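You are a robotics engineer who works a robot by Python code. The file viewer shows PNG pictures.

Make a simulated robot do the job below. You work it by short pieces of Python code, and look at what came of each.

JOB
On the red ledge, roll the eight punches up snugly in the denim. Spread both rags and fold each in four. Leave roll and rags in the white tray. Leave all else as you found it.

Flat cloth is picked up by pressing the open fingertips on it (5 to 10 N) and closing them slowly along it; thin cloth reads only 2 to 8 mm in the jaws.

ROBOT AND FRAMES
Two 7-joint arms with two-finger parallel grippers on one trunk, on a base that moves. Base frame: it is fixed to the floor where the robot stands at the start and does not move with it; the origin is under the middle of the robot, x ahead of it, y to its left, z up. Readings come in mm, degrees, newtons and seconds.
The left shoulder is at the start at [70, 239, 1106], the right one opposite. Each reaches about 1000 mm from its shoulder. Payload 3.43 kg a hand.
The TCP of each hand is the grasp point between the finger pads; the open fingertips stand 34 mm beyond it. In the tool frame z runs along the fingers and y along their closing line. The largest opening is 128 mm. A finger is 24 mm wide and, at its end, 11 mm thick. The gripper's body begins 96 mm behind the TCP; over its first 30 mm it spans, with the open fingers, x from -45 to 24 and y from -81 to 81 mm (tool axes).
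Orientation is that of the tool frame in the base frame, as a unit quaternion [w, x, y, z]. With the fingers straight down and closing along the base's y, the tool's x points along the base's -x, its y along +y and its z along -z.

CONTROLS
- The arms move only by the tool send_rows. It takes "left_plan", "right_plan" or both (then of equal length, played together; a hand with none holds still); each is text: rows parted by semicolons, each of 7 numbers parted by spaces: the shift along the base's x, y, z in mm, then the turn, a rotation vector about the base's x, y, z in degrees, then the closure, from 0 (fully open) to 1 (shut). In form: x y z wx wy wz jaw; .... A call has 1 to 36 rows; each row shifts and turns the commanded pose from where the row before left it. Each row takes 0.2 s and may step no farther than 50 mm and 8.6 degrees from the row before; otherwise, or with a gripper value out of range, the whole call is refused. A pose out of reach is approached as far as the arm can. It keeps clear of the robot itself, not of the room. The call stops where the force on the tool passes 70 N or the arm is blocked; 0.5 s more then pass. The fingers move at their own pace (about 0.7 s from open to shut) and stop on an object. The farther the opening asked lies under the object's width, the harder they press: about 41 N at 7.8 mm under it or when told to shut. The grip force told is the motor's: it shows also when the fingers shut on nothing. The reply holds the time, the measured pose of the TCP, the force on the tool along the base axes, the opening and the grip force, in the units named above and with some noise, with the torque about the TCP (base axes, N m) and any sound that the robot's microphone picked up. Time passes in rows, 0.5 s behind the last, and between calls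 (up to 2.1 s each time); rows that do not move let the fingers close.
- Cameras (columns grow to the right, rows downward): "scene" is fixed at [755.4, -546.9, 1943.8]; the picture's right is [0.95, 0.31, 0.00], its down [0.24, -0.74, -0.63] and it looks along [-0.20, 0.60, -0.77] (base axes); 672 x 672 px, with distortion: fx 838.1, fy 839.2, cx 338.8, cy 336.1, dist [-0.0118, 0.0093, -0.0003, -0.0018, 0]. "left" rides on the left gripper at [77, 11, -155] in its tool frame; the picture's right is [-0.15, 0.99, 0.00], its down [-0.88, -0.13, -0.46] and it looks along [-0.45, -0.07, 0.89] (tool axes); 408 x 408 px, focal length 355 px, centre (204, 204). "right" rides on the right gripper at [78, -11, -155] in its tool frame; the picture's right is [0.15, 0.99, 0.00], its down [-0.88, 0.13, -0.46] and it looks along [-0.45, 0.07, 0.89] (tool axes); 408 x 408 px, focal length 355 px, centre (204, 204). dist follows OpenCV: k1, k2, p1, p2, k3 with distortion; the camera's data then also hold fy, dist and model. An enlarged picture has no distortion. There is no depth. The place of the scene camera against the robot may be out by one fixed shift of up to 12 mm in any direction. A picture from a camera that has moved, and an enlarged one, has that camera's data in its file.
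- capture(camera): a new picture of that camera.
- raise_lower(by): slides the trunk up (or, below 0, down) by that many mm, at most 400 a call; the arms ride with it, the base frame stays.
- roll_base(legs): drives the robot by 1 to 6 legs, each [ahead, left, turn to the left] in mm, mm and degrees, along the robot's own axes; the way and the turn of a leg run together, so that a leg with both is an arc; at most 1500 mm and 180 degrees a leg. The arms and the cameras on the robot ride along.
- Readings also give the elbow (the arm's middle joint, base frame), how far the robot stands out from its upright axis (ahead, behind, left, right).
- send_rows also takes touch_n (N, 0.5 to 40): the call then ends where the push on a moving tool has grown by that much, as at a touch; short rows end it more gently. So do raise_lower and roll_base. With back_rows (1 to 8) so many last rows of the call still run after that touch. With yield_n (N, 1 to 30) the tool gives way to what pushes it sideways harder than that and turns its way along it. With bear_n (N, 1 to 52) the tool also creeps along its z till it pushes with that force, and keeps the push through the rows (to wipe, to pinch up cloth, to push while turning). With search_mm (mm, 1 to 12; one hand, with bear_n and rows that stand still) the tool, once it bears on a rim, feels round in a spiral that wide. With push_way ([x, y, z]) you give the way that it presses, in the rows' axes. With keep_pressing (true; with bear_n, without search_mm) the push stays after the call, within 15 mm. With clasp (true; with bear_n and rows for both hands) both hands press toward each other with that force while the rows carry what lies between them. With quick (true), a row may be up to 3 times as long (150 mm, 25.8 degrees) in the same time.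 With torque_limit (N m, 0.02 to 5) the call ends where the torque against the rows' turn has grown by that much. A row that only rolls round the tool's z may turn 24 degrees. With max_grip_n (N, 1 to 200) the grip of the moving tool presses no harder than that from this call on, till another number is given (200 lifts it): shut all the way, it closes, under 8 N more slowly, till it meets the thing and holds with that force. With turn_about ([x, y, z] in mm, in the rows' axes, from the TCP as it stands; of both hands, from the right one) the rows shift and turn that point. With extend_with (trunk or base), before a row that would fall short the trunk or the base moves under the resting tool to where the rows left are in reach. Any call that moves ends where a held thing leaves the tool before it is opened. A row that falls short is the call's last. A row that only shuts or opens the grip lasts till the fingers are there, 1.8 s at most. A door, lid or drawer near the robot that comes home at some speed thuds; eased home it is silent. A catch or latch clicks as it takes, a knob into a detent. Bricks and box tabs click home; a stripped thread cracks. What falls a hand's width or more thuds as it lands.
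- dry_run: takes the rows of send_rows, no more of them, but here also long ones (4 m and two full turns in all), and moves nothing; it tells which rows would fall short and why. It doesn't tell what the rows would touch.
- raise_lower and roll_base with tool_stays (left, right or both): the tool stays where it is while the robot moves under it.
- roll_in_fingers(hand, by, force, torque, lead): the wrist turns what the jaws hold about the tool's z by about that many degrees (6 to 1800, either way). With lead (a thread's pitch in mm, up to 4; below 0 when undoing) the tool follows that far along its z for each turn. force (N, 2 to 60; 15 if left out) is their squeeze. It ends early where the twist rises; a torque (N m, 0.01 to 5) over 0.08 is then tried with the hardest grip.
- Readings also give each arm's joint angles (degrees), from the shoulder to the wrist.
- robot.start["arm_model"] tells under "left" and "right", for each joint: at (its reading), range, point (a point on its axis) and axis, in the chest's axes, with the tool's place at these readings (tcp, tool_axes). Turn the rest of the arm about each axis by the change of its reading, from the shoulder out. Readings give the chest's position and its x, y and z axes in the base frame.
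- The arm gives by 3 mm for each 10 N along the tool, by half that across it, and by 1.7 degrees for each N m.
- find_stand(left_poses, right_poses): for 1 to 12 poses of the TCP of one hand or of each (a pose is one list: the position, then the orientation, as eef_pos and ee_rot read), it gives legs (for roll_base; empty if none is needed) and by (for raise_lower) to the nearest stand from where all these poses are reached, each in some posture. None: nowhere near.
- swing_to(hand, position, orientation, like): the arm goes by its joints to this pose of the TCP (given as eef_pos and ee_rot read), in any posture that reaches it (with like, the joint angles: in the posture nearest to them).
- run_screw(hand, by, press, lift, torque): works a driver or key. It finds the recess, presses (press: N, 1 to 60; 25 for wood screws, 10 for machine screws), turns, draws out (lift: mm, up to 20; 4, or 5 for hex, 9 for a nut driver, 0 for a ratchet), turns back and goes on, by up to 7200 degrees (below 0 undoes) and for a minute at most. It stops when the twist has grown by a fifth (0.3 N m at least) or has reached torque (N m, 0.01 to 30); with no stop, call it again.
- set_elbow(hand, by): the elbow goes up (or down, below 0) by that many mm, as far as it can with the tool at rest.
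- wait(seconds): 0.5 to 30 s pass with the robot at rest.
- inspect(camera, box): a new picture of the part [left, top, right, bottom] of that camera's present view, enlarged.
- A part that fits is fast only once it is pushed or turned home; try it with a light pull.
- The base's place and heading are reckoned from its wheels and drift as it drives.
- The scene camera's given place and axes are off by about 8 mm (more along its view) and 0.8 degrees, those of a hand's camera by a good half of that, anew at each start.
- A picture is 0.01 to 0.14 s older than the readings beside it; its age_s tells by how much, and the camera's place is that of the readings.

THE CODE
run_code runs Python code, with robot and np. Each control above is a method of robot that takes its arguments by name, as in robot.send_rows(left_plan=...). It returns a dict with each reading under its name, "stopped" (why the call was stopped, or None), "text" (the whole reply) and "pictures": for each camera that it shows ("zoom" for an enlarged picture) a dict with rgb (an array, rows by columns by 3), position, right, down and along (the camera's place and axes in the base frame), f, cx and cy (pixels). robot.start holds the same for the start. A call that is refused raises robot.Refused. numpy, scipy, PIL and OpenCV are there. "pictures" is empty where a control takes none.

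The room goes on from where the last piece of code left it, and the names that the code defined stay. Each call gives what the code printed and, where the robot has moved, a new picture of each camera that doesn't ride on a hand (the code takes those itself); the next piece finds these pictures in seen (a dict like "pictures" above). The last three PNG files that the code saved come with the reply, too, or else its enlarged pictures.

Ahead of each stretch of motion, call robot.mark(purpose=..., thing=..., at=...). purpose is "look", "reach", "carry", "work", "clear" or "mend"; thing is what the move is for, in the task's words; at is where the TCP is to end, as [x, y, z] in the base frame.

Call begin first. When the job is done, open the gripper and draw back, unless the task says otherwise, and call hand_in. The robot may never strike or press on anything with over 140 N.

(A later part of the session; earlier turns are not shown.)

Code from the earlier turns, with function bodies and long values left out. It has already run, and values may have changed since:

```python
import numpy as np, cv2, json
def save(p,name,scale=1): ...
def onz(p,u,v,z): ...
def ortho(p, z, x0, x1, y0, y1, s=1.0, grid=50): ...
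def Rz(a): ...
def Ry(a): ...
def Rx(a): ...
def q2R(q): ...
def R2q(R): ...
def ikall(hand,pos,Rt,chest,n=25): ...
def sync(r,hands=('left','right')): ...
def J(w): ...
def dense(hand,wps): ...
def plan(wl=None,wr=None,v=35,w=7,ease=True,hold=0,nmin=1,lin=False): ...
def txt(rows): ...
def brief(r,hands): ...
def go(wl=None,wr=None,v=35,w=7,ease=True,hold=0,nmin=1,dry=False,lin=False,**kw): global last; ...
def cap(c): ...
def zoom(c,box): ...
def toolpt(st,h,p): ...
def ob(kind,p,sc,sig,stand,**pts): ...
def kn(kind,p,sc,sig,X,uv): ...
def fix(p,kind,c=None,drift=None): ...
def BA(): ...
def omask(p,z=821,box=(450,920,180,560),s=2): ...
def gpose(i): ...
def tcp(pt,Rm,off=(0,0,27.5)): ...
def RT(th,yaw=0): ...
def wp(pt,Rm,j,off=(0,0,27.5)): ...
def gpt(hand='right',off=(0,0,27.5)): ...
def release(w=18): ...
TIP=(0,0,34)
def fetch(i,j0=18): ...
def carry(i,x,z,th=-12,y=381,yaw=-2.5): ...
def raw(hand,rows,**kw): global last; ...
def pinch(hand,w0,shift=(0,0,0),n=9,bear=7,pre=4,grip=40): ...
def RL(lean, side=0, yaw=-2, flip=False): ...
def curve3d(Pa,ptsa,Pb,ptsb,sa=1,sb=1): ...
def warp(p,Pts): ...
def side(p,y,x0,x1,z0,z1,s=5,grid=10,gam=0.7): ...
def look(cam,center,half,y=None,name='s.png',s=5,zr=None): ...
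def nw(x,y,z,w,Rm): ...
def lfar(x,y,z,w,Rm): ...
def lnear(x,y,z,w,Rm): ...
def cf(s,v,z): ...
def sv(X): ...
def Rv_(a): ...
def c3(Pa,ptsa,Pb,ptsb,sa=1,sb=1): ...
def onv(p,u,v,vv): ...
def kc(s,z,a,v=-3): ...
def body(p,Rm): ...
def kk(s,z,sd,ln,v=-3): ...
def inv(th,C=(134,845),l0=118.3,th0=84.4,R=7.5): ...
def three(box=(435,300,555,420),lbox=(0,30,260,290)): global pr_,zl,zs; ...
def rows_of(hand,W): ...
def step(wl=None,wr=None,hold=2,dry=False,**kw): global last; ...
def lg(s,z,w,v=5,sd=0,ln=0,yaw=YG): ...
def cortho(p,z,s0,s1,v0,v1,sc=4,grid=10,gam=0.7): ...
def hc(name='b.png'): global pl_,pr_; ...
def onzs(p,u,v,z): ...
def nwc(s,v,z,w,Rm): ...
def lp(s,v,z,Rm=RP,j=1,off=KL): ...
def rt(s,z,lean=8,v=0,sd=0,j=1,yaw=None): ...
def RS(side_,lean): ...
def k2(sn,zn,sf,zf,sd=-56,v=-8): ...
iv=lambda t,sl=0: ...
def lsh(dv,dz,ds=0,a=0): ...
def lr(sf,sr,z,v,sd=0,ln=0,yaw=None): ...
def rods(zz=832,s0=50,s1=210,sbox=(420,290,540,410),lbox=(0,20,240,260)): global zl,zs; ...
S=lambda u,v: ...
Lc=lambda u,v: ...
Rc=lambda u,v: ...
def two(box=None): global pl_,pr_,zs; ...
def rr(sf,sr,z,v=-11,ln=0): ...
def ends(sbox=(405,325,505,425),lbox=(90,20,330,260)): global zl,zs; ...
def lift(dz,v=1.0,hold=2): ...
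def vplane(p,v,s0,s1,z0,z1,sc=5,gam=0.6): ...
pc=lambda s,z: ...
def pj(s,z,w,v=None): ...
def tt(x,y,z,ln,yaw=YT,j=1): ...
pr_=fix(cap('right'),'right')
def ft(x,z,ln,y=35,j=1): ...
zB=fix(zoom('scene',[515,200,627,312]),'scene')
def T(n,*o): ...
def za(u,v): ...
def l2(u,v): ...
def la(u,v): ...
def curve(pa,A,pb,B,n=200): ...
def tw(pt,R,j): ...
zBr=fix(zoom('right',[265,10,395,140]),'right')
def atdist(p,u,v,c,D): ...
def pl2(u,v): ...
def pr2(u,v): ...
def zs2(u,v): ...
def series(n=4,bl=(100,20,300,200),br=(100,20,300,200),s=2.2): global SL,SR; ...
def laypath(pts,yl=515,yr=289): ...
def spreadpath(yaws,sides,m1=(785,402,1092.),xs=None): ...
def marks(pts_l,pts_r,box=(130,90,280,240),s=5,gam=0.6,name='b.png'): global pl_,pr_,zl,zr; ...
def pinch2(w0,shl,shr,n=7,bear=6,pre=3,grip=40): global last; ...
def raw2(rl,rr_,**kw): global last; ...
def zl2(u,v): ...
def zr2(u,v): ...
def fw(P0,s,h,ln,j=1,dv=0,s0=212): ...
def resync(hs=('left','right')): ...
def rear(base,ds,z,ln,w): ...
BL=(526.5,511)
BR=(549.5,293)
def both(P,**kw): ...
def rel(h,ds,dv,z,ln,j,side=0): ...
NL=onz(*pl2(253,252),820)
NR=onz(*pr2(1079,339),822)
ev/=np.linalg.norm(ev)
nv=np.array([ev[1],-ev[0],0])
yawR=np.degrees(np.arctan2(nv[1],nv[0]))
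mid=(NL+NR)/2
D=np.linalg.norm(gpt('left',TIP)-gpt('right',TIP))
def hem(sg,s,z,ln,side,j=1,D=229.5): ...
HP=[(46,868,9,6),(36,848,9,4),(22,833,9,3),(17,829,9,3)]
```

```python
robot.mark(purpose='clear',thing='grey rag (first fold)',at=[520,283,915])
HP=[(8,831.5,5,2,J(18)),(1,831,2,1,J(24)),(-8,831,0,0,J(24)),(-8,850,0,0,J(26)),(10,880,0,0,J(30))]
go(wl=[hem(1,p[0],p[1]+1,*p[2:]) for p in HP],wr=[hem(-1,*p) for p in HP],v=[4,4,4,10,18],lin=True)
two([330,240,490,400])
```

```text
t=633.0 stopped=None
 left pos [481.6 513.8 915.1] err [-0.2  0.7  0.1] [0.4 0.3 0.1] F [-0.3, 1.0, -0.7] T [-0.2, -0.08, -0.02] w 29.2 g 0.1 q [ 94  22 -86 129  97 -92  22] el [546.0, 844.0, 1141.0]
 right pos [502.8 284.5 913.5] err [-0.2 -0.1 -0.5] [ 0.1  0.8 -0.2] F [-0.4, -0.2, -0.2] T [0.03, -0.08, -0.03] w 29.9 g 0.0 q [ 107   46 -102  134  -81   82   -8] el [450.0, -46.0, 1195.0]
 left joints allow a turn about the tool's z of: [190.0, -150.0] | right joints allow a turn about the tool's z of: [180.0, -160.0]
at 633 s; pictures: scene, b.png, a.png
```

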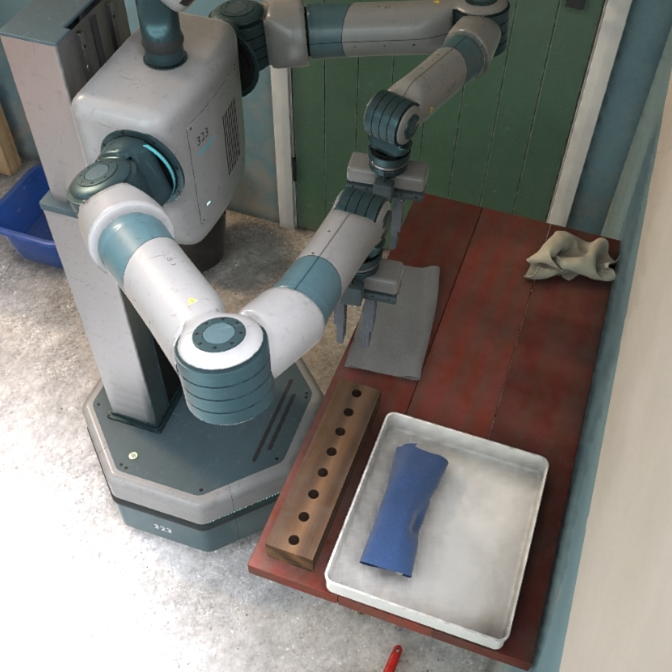

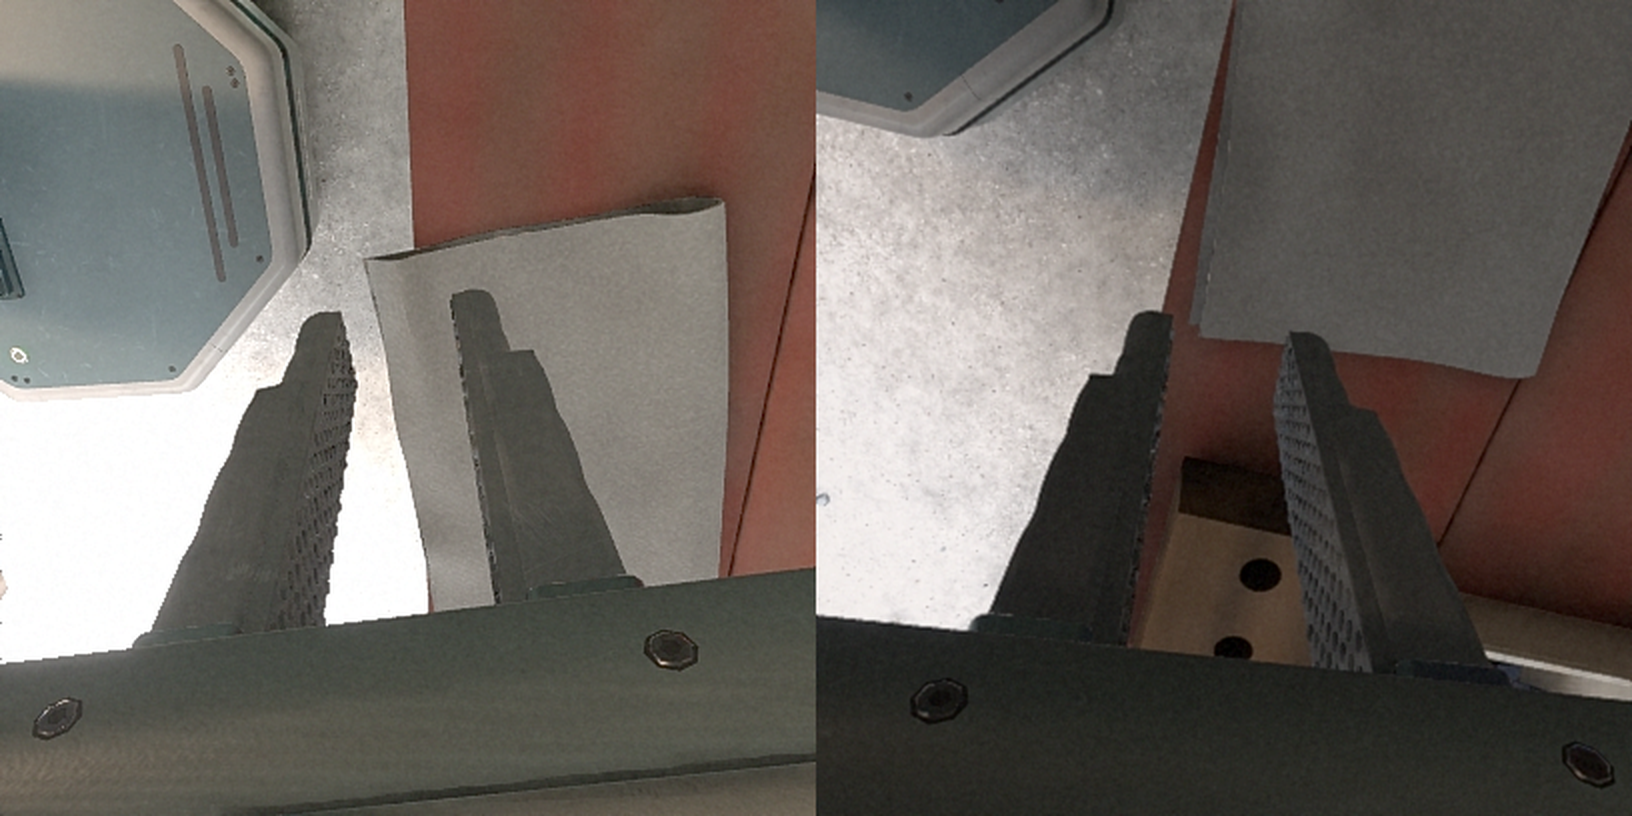

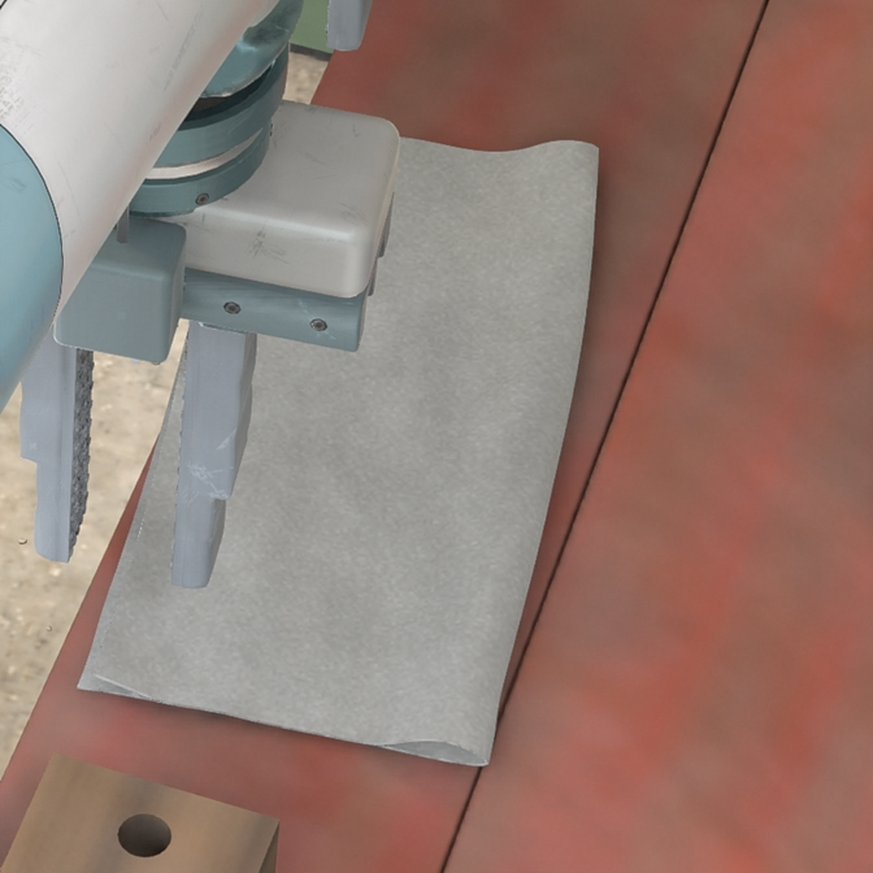

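```python
NL=onz(*pl2(367,259),822);NR=onz(*pr2(1194,330),824);KL=onz(*pl2(724,203),828);KR=onz(*pr2(1536,374),828)
print(NL,NR,KL,KR, onz(*zs2(78,687),822),onz(*zs2(490,760),828),onz(*zs2(599,148),830))
def zb(u,v): return (zB,u/1.5,v/1.5)
def zbr(u,v): return (zBr,u/2.2,v/2.2)
for n,a_,b_ in [('K1',(78,682),(78,612)),('curl top',(205,598),(190,503)),('curl low',(140,688),(130,618)),('beak',(104,535),(68,460)),('edge2',(140,572),(105,497)),('K2',(485,725),(445,630)),('K3',(946,494),(808,364)),('mid',(432,632),(418,525)),('ridge',(308,455),(315,335))]:
    T(n,zb(*a_),zbr(*b_))
save((255*(zB['rgb'][330:520,20:330]/255.)**0.7).astype(np.uint8),'a.png',4)
```

```text
[468.7 522.9 822. ] [493.8 271.1 824. ] [589.  537.1 828. ] [617.  285.5 828. ] [492. 272. 822.] [620.5 281.7 828. ] [587.8 540.9 830. ]
K1 [738.5 573.2 827.6] [1.1, 1.1]
curl top [758.4 594.1 839.6] [1.8, 1.8]
curl low [751.  580.8 822.3] [0.9, 0.9]
beak [735.7 608.3 835.6] [1.0, 1.0]
edge2 [744.7 605.5 830.5] [1.1, 1.1]
K2 [820.3 599.3 816.4] [0.9, 0.9]
K3 [898.6 669.6 843.2] [1.4, 1.4]
mid [804.4 598.4 840.1] [1.3, 1.3]
ridge [771.4 605.4 872.6] [0.6, 0.6]
at 633 s; pictures: a.png
```

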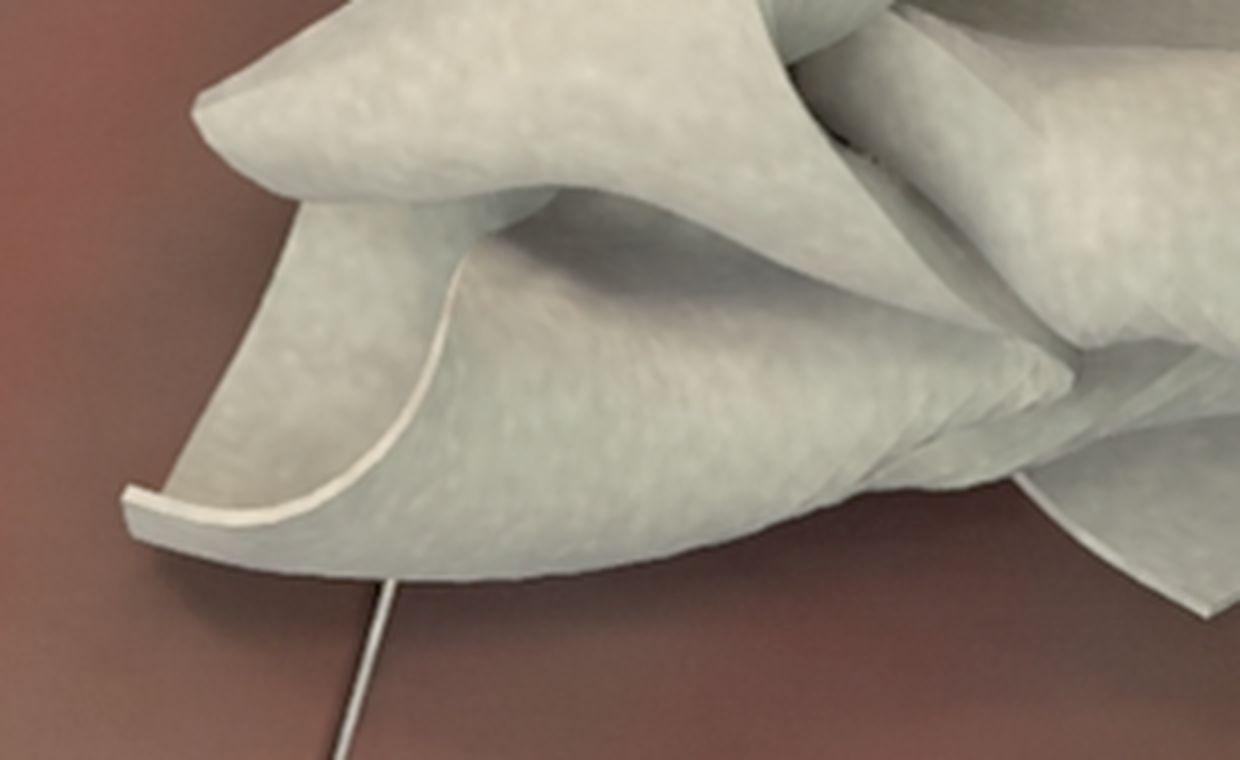

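```python
robot.mark(purpose='reach',thing='grey rag (middle of the strip)',at=[542,404,866])
WL=[tw([570,560,925],RL(0,0,yaw=35),J(30)),tw([670,585,945],RL(0,0,yaw=70),J(30)),tw([722,578,935],RL(0,0,yaw=90),J(30))]
WR=[tw([512,315,885],RL(0,0,yaw=35),J(36)),tw([534,375,872],RL(0,0,yaw=74),J(44)),tw([542,404,845],RL(0,0,yaw=96.3),J(44))]
go(wl=WL,wr=WR,v=35,w=8,hold=1)
two([330,240,490,400])
save(ortho(pr_,824,450,680,250,560,3.5,20),'c.png',1)
```

```text
t=636.2 stopped=None
 left pos [722.3 578.9 968.7] err [ 0.3  0.9 -0.3] [0.  0.5 0. ] F [-0.5, 1.6, -0.1] T [-0.31, -0.12, 0.02] w 29.2 g 0.1 q [100  24 -89  86  99 -95  63] el [536.0, 862.0, 1174.0]
 right pos [542.1 404.7 878.4] err [ 0.1  0.7 -0.6] [-0.3 -0.  -0.1] F [-0.2, -0.8, 1.2] T [0.14, -0.04, 0.0] w 42.8 g 0.1 q [ 99  27 -98 122 -86  82 -91] el [532.0, 71.0, 1161.0]
 left joints allow a turn about the tool's z of: [230.0, -110.0] | right joints allow a turn about the tool's z of: [260.0, -80.0]
at 636 s; pictures: scene, b.png, a.png, c.png
```

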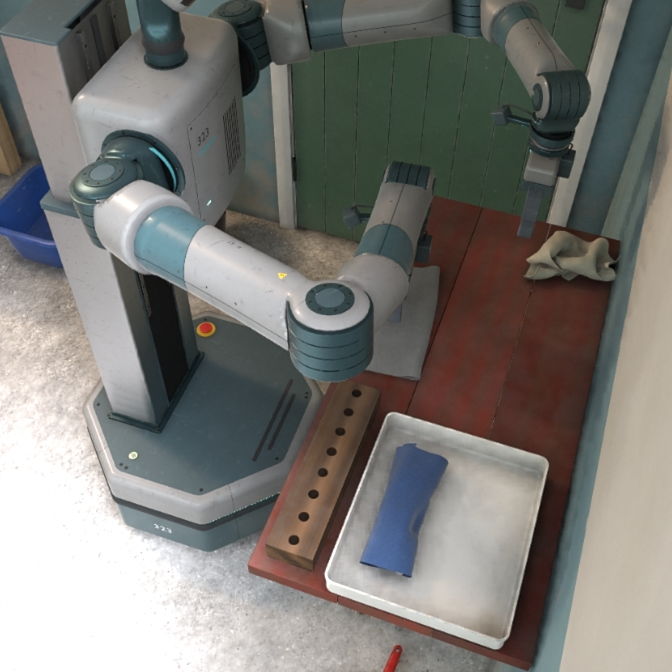

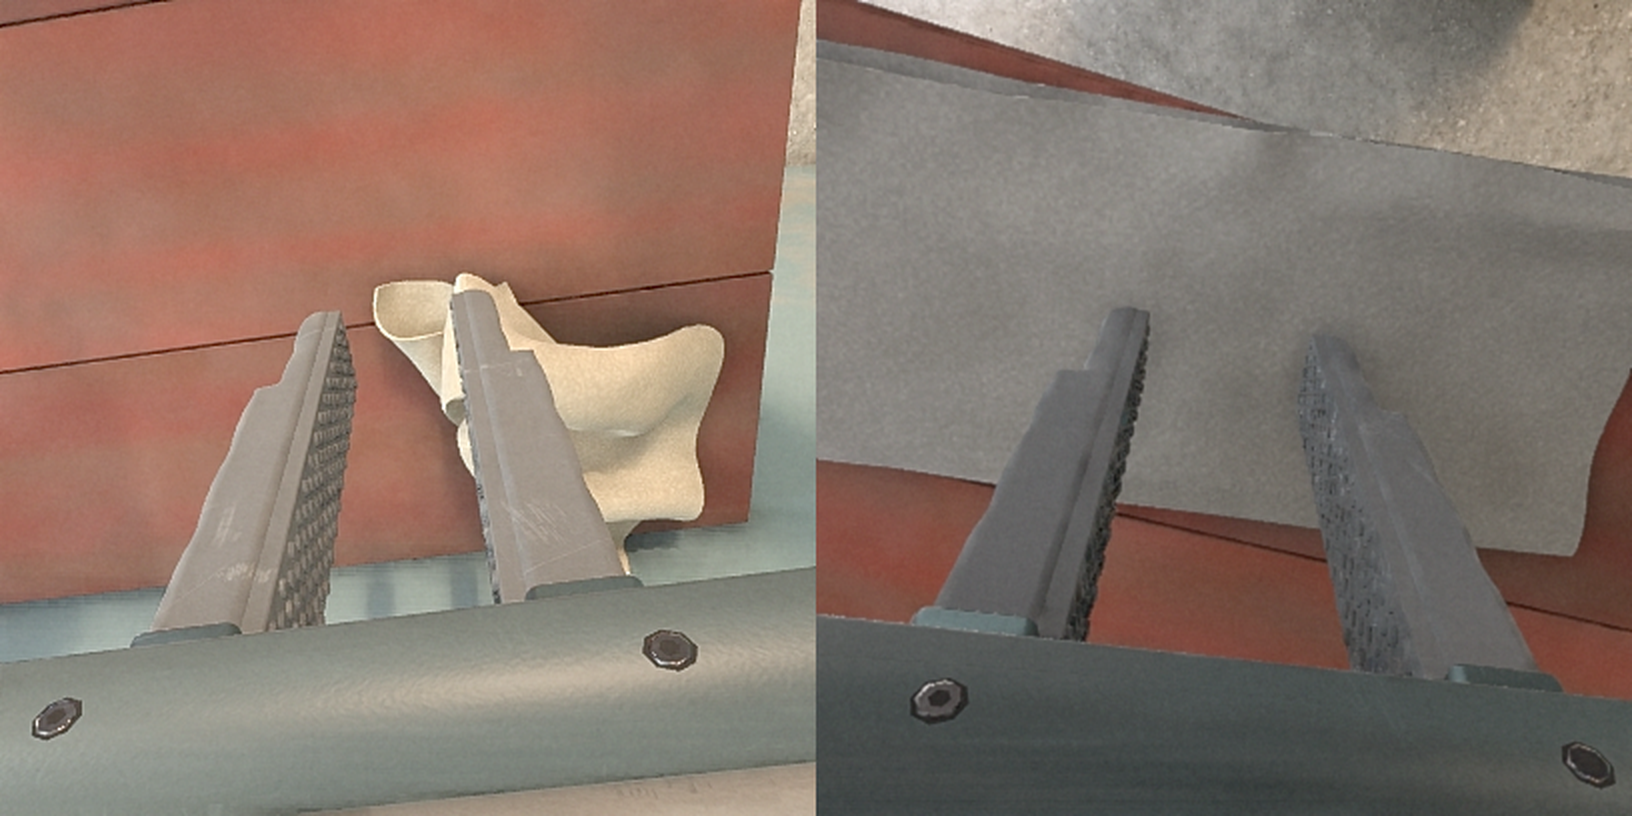

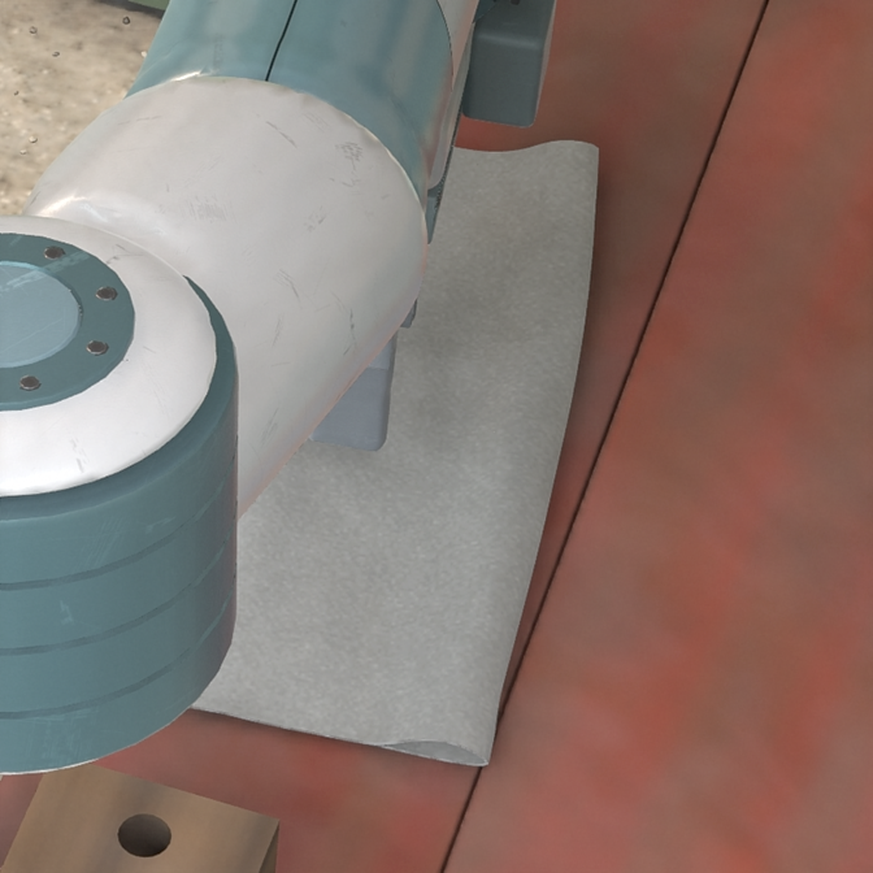

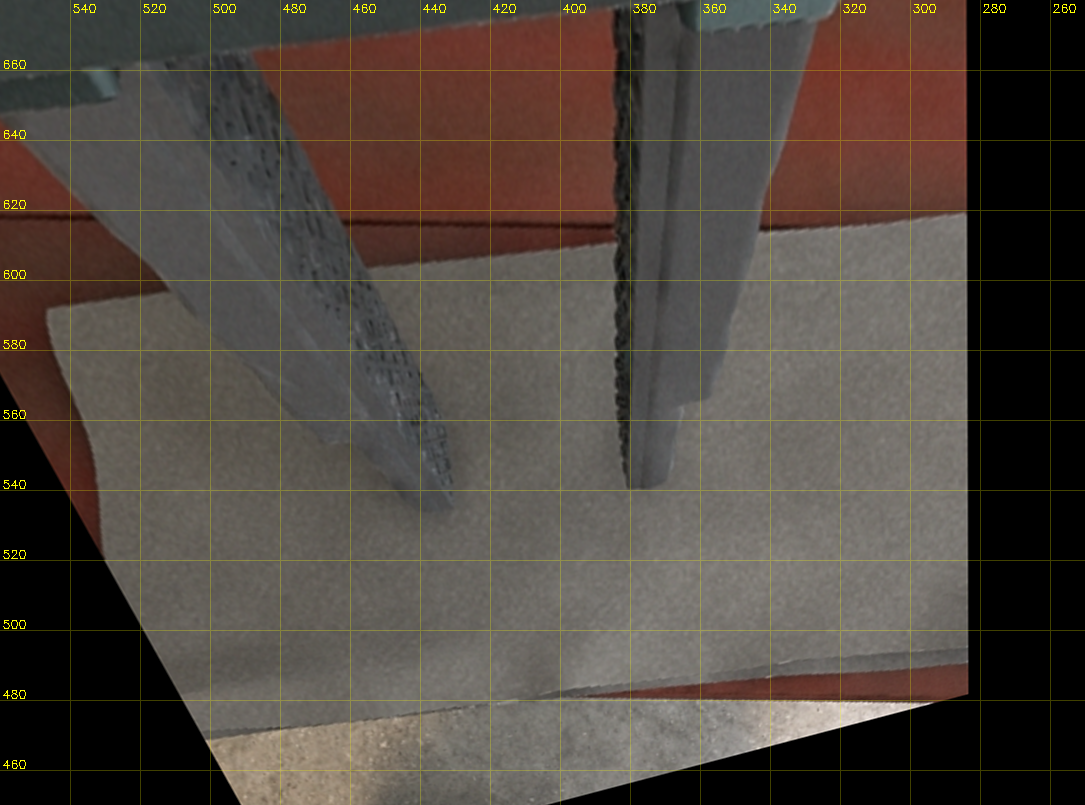

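```python
go(wr=[tw([545,404,828],RL(0,0,yaw=96.3),J(46))],v=10)
robot.mark(purpose='work',thing='grey rag (second fold)',at=[545,404,1000])
pinch('right',46,(0,0,0),n=11,bear=8,pre=3,grip=25)
two([330,240,490,400])
```

```text
t=637.1 stopped=None
 right pos [545.3 404.4 861.7] err [ 0.3  0.4 -0.3] [-0.3 -0.  -0.1] F [0.3, -0.7, 0.2] T [0.13, 0.07, 0.0] w 45.9 g 0.0 q [  98   27 -100  122  -88   81  -92] el [533.0, 72.0, 1154.0]
 right joints allow a turn about the tool's z of: [260.0, -80.0]
t=642.7 stopped=None
 right pos [545.5 405.1 855.8] err [0. 0. 0.] [0. 0. 0.] F [-0.4, -0.2, 7.6] T [0.03, 0.04, -0.02] w 2.0 g 25.7 q [  97   27 -100  122  -89   81  -92] el [534.0, 72.0, 1149.0]
 right joints allow a turn about the tool's z of: [260.0, -80.0]
at 643 s; pictures: scene, b.png, a.png
```

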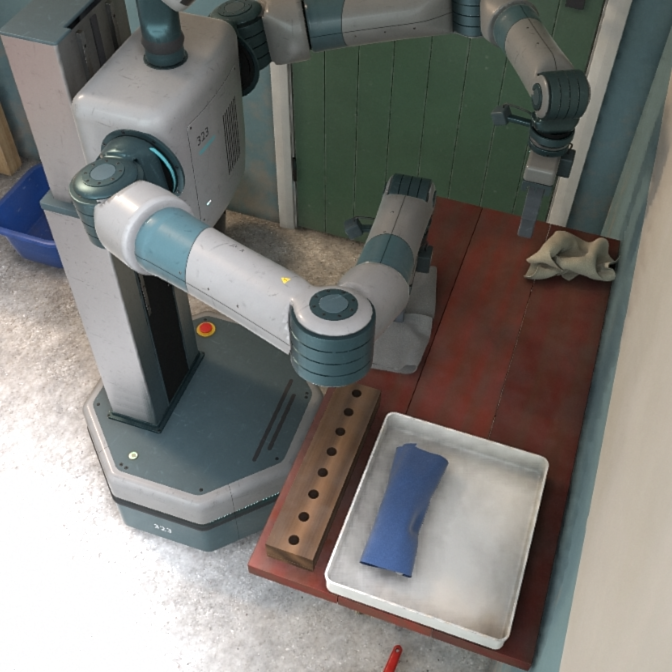

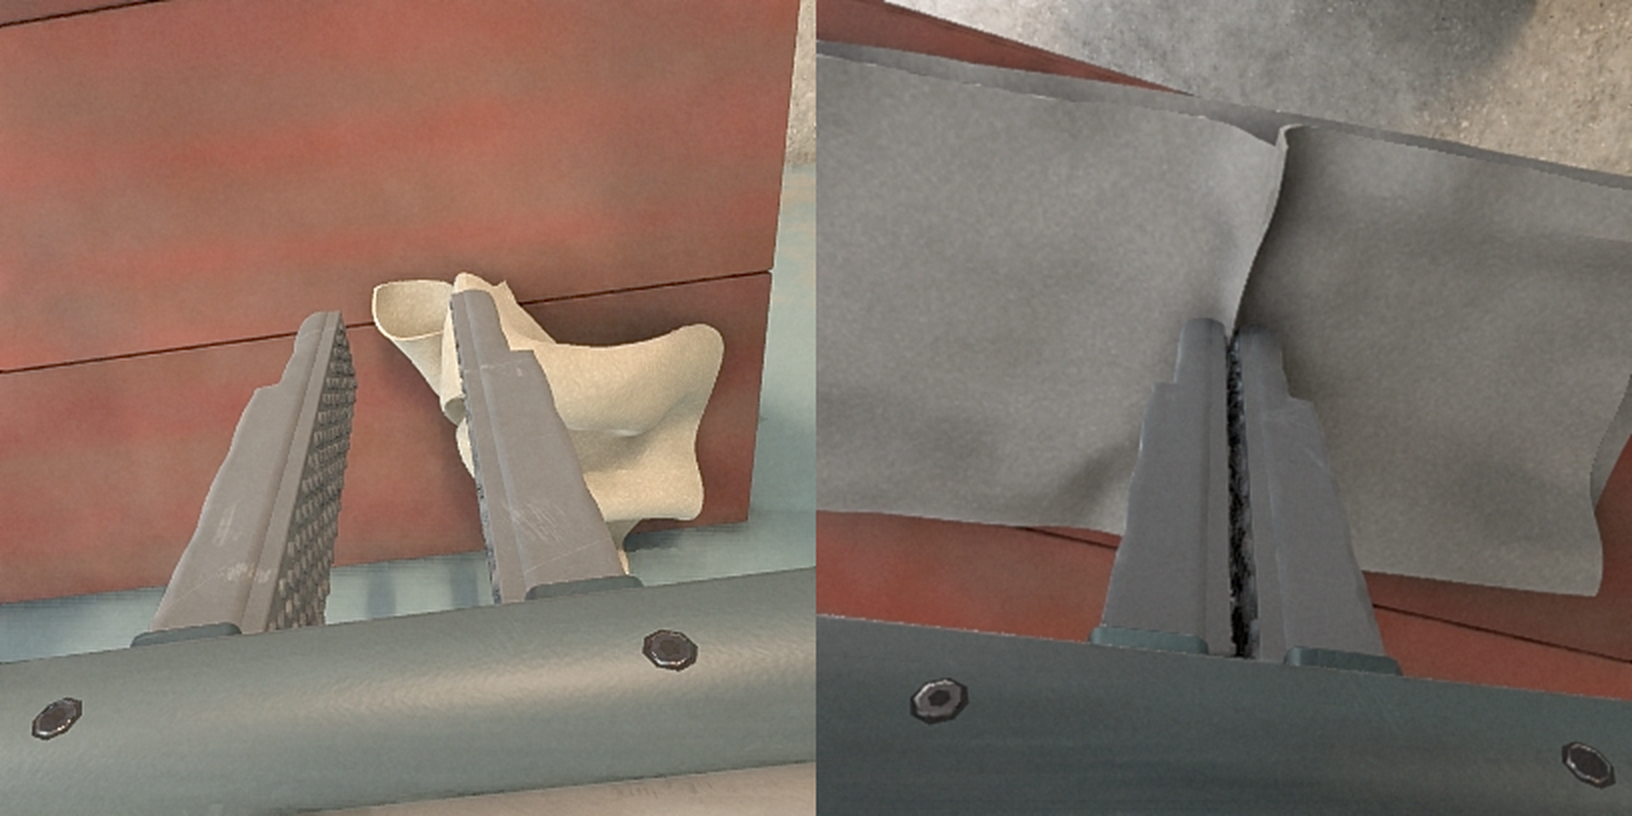

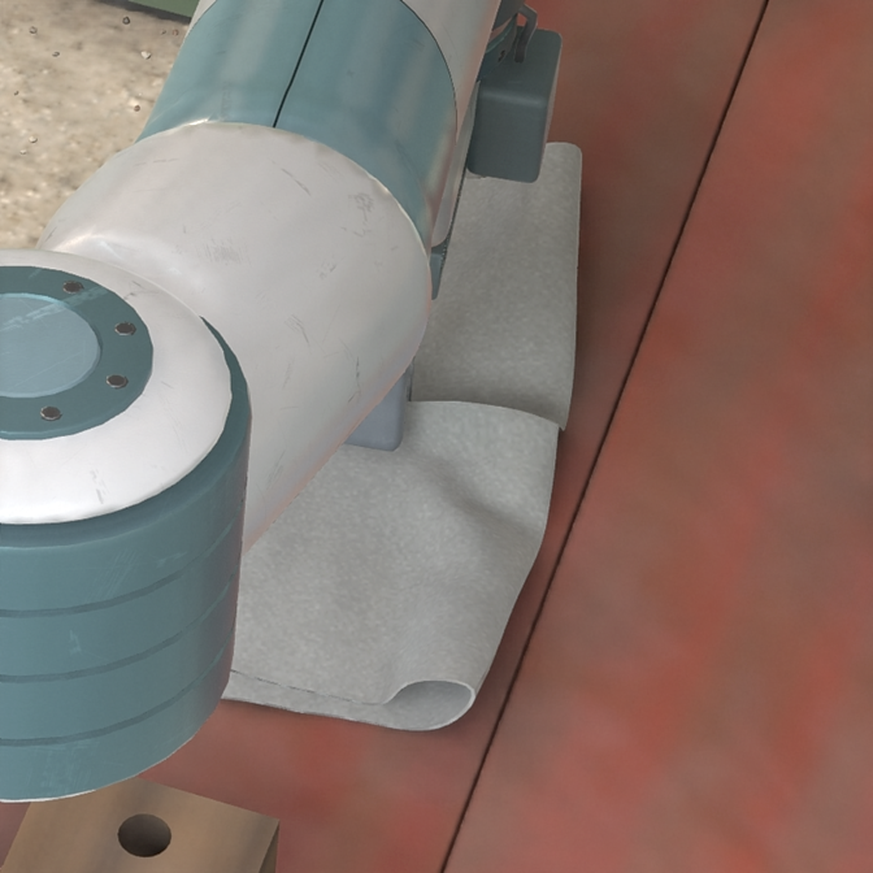

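```python
robot.mark(purpose='mend',thing='grey rag (upper layer)',at=[545,405,858])
rows=[[0,0,0,0,0,0,J(w)] for w in (7,13,19,25,31,36,40,40)]
raw('right',rows,bear_n=5)
raw('right',[[0,0,8,0,0,0,J(40)],[4,0,12,0,0,0,J(44)]])
two([330,240,490,400])
save(ortho(pr_,824,450,680,250,560,3.5,20),'c.png',1)
```

```text
t=650.0 stopped=None
 right pos [545.4 404.4 856. ] err [0. 0. 0.] [0. 0. 0.] F [0.0, -1.3, 5.1] T [0.23, 0.01, -0.02] w 39.8 g 0.1 q [  97   27 -100  122  -89   81  -92] el [534.0, 73.0, 1149.0]
 right joints allow a turn about the tool's z of: [260.0, -80.0]
t=650.9 stopped=None
 right pos [549.2 404.3 874. ] err [0. 0. 0.] [0. 0. 0.] F [-0.2, -0.4, -0.1] T [0.08, -0.03, -0.01] w 43.9 g 0.0 q [ 98  27 -99 121 -87  82 -93] el [532.0, 71.0, 1159.0]
 right joints allow a turn about the tool's z of: [280.0, -70.0]
at 651 s; pictures: scene, b.png, a.png, c.png
```

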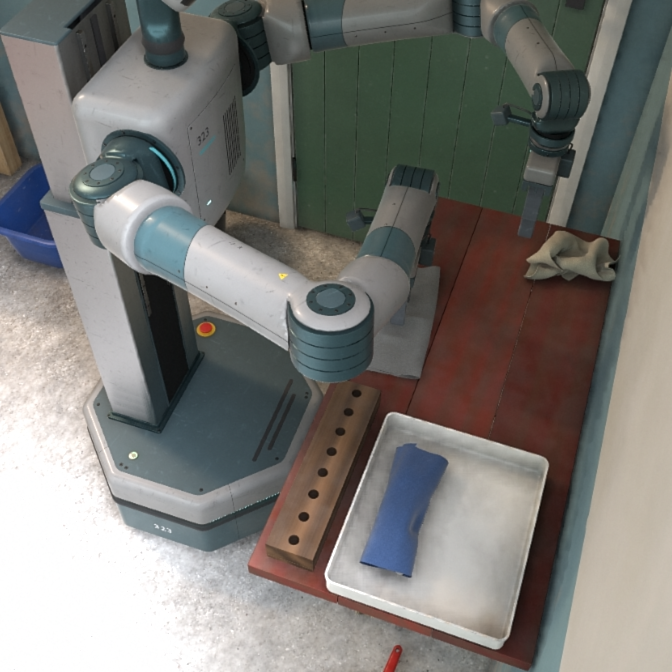

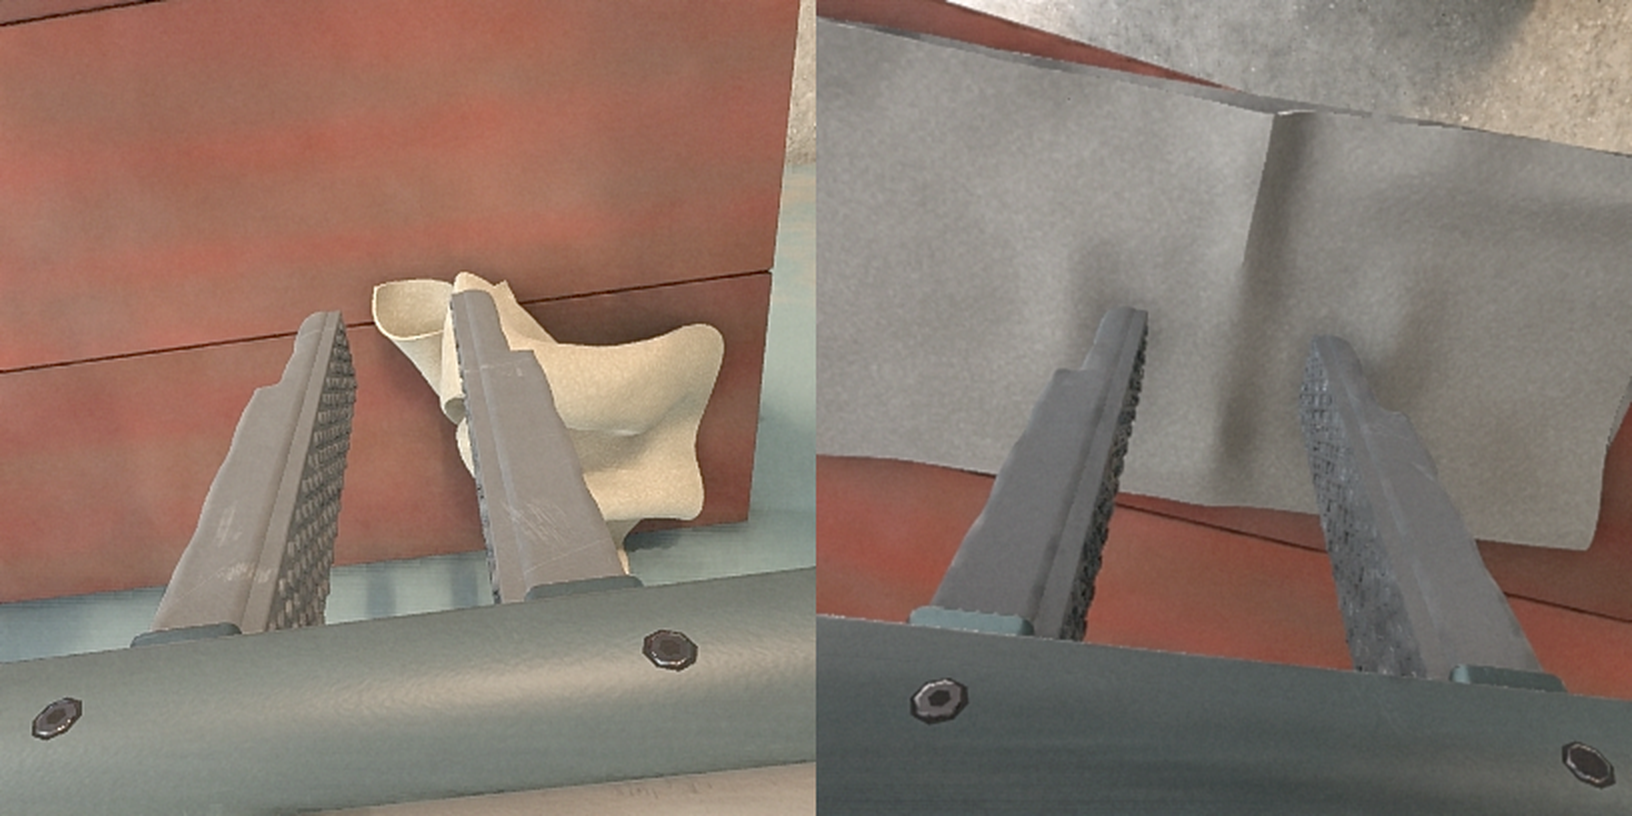

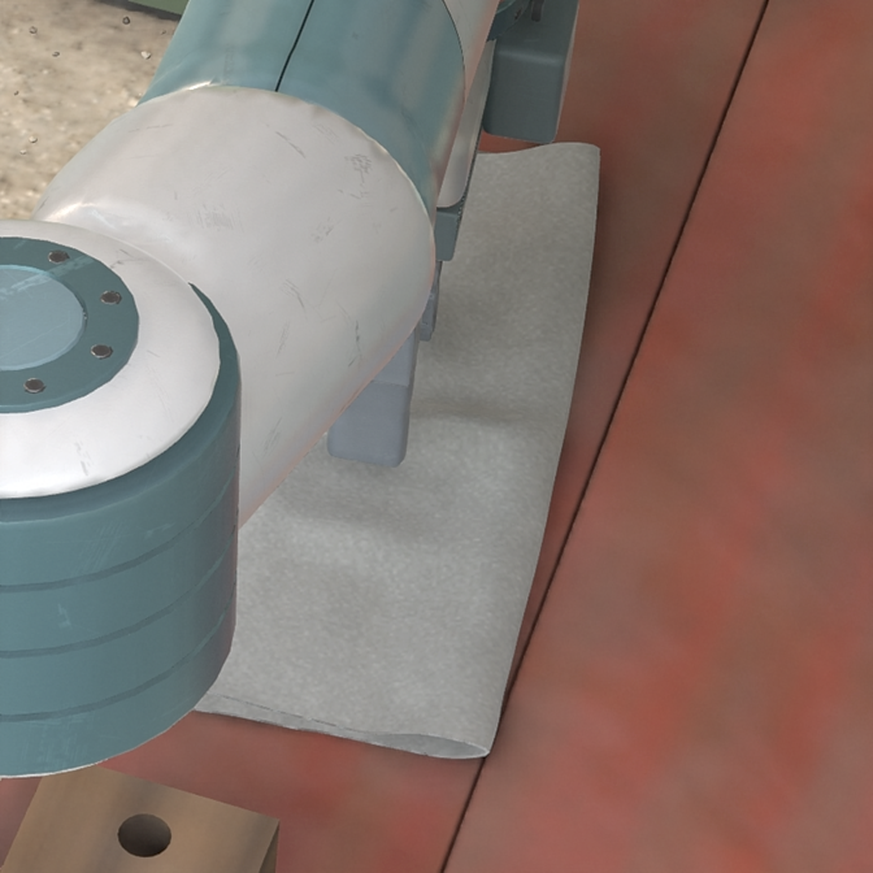

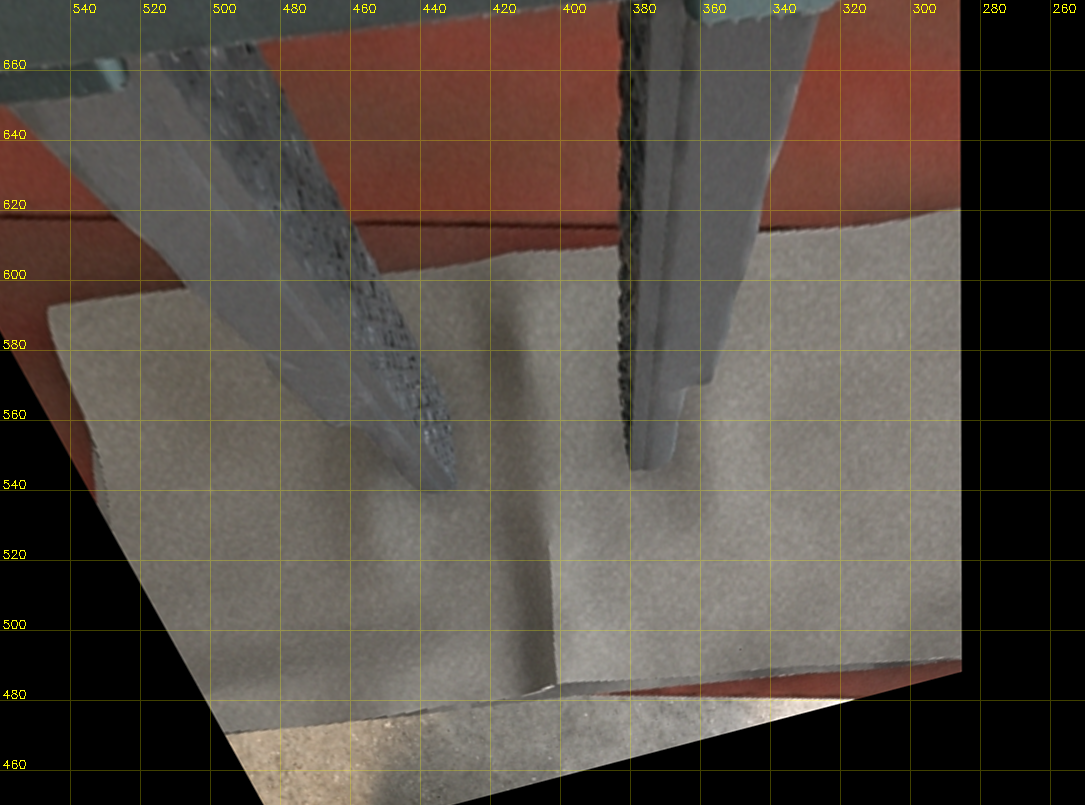

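```python
R2=RL(0,0,yaw=96.3)
go(wr=[tw([580,409,846],R2,J(58)),tw([597.5,411,838],R2,J(60)),tw([597.5,411,827],R2,J(60))],v=[14,12,7])
robot.mark(purpose='work',thing='grey rag (second fold)',at=[597,411,858])
pinch('right',60,(0,0,0),n=11,bear=6,pre=3,grip=20)
two([330,240,490,400])
```

```text
t=652.7 stopped=None
 right pos [597.1 411.  861.5] err [-0.4  0.   0.5] [ 0.2 -0.2  0.2] F [0.1, -0.2, 0.4] T [0.05, 0.03, 0.0] w 60.9 g 0.0 q [  96   26  -99  113  -88   82 -100] el [537.0, 79.0, 1145.0]
 right joints allow a turn about the tool's z of: [270.0, -70.0]
t=666.9 stopped=None
 right pos [598.2 411.3 855.8] err [0. 0. 0.] [0. 0. 0.] F [-0.7, -0.2, 5.2] T [0.07, 0.08, -0.01] w 3.1 g 21.4 q [  95   26  -99  112  -88   82 -100] el [538.0, 80.0, 1140.0]
 right joints allow a turn about the tool's z of: [270.0, -70.0]
at 667 s; pictures: scene, b.png, a.png
```

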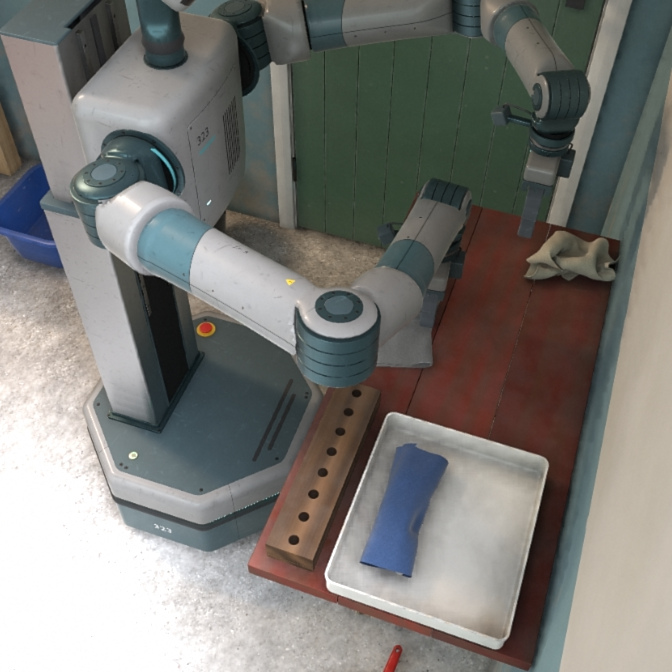

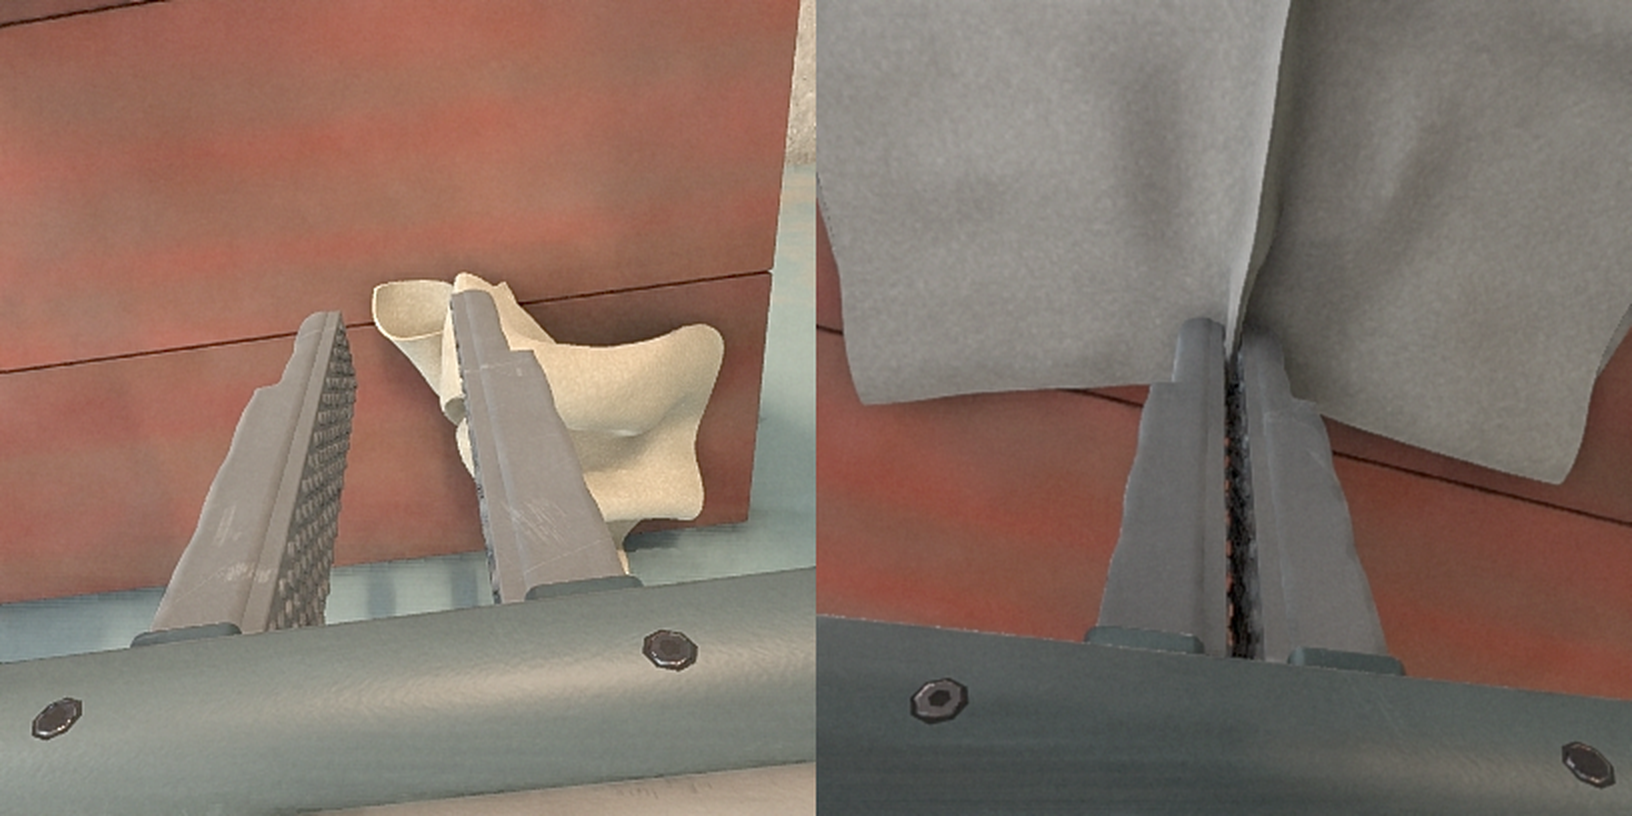

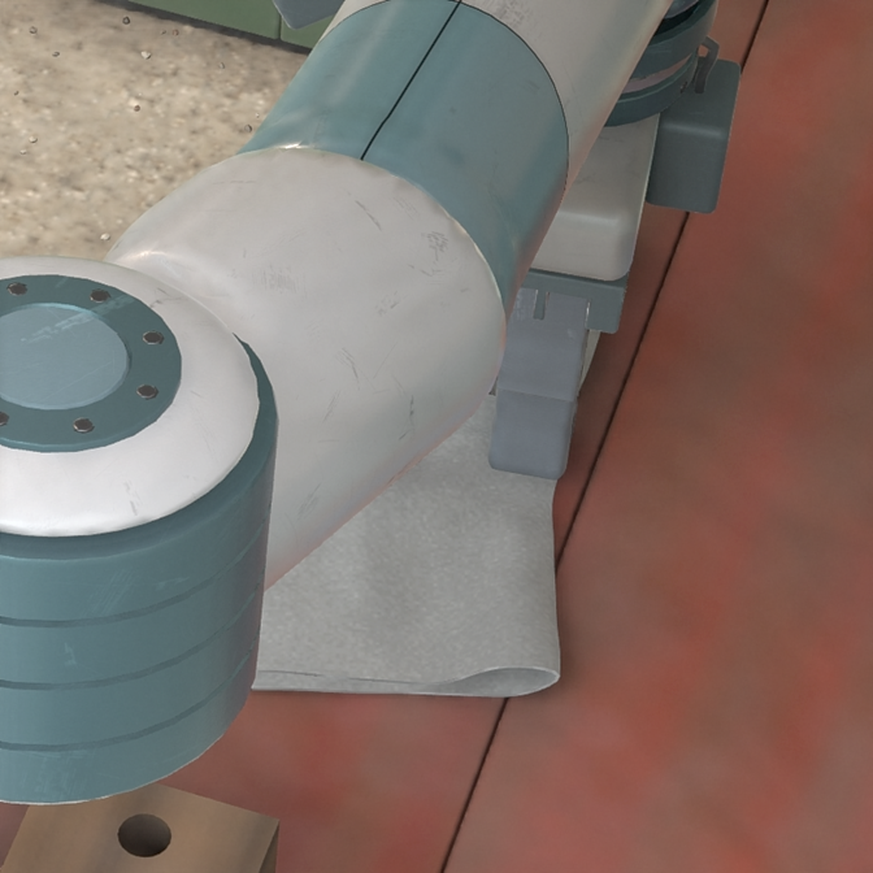

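```python
raw('right',[[0,0,4,0,0,0,1]])
n2=np.array([np.cos(np.radians(6.3)),np.sin(np.radians(6.3)),0]);e2=np.array([-n2[1],n2[0],0])
def RS(tilt,lean=0,yaw=6.3): return Rz(yaw)@Ry(tilt)@Rx(lean)@Rz(-yaw)@RL(0,0,yaw=90+yaw)   # tilt>0: hand's top toward +x ; lean>0: top toward -y
p=gpt('right',TIP);print(p,RS(14)[:,2])
go(wr=[tw([p[0],p[1],829],RS(15),1)],v=5,w=4,hold=1)
two([330,240,490,400])
save(ortho(pr_,824,450,680,250,560,3.5,20),'c.png',1)
```

```text
t=667.7 stopped=None
 right pos [597.1 411.2 857.7] err [0. 0. 0.] [0. 0. 0.] F [0.3, -0.3, 0.3] T [0.05, 0.06, -0.01] w 3.1 g 20.9 q [  96   26  -99  112  -88   82 -100] el [538.0, 80.0, 1141.0]
 right joints allow a turn about the tool's z of: [270.0, -70.0]
[597.  411.3 823.7] [-0.2 -0.  -1. ]
t=669.2 stopped=None
 right pos [606.1 412.5 861.8] err [ 0.3  0.3 -0. ] [ 0.  -0.2  0.1] F [0.2, -0.6, -0.4] T [0.09, 0.07, -0.04] w 3.1 g 20.3 q [  94   23  -97   99  -74   89 -112] el [547.0, 102.0, 1128.0]
 right joints allow a turn about the tool's z of: [310.0, -60.0]
at 669 s; pictures: scene, b.png, a.png, c.png
```

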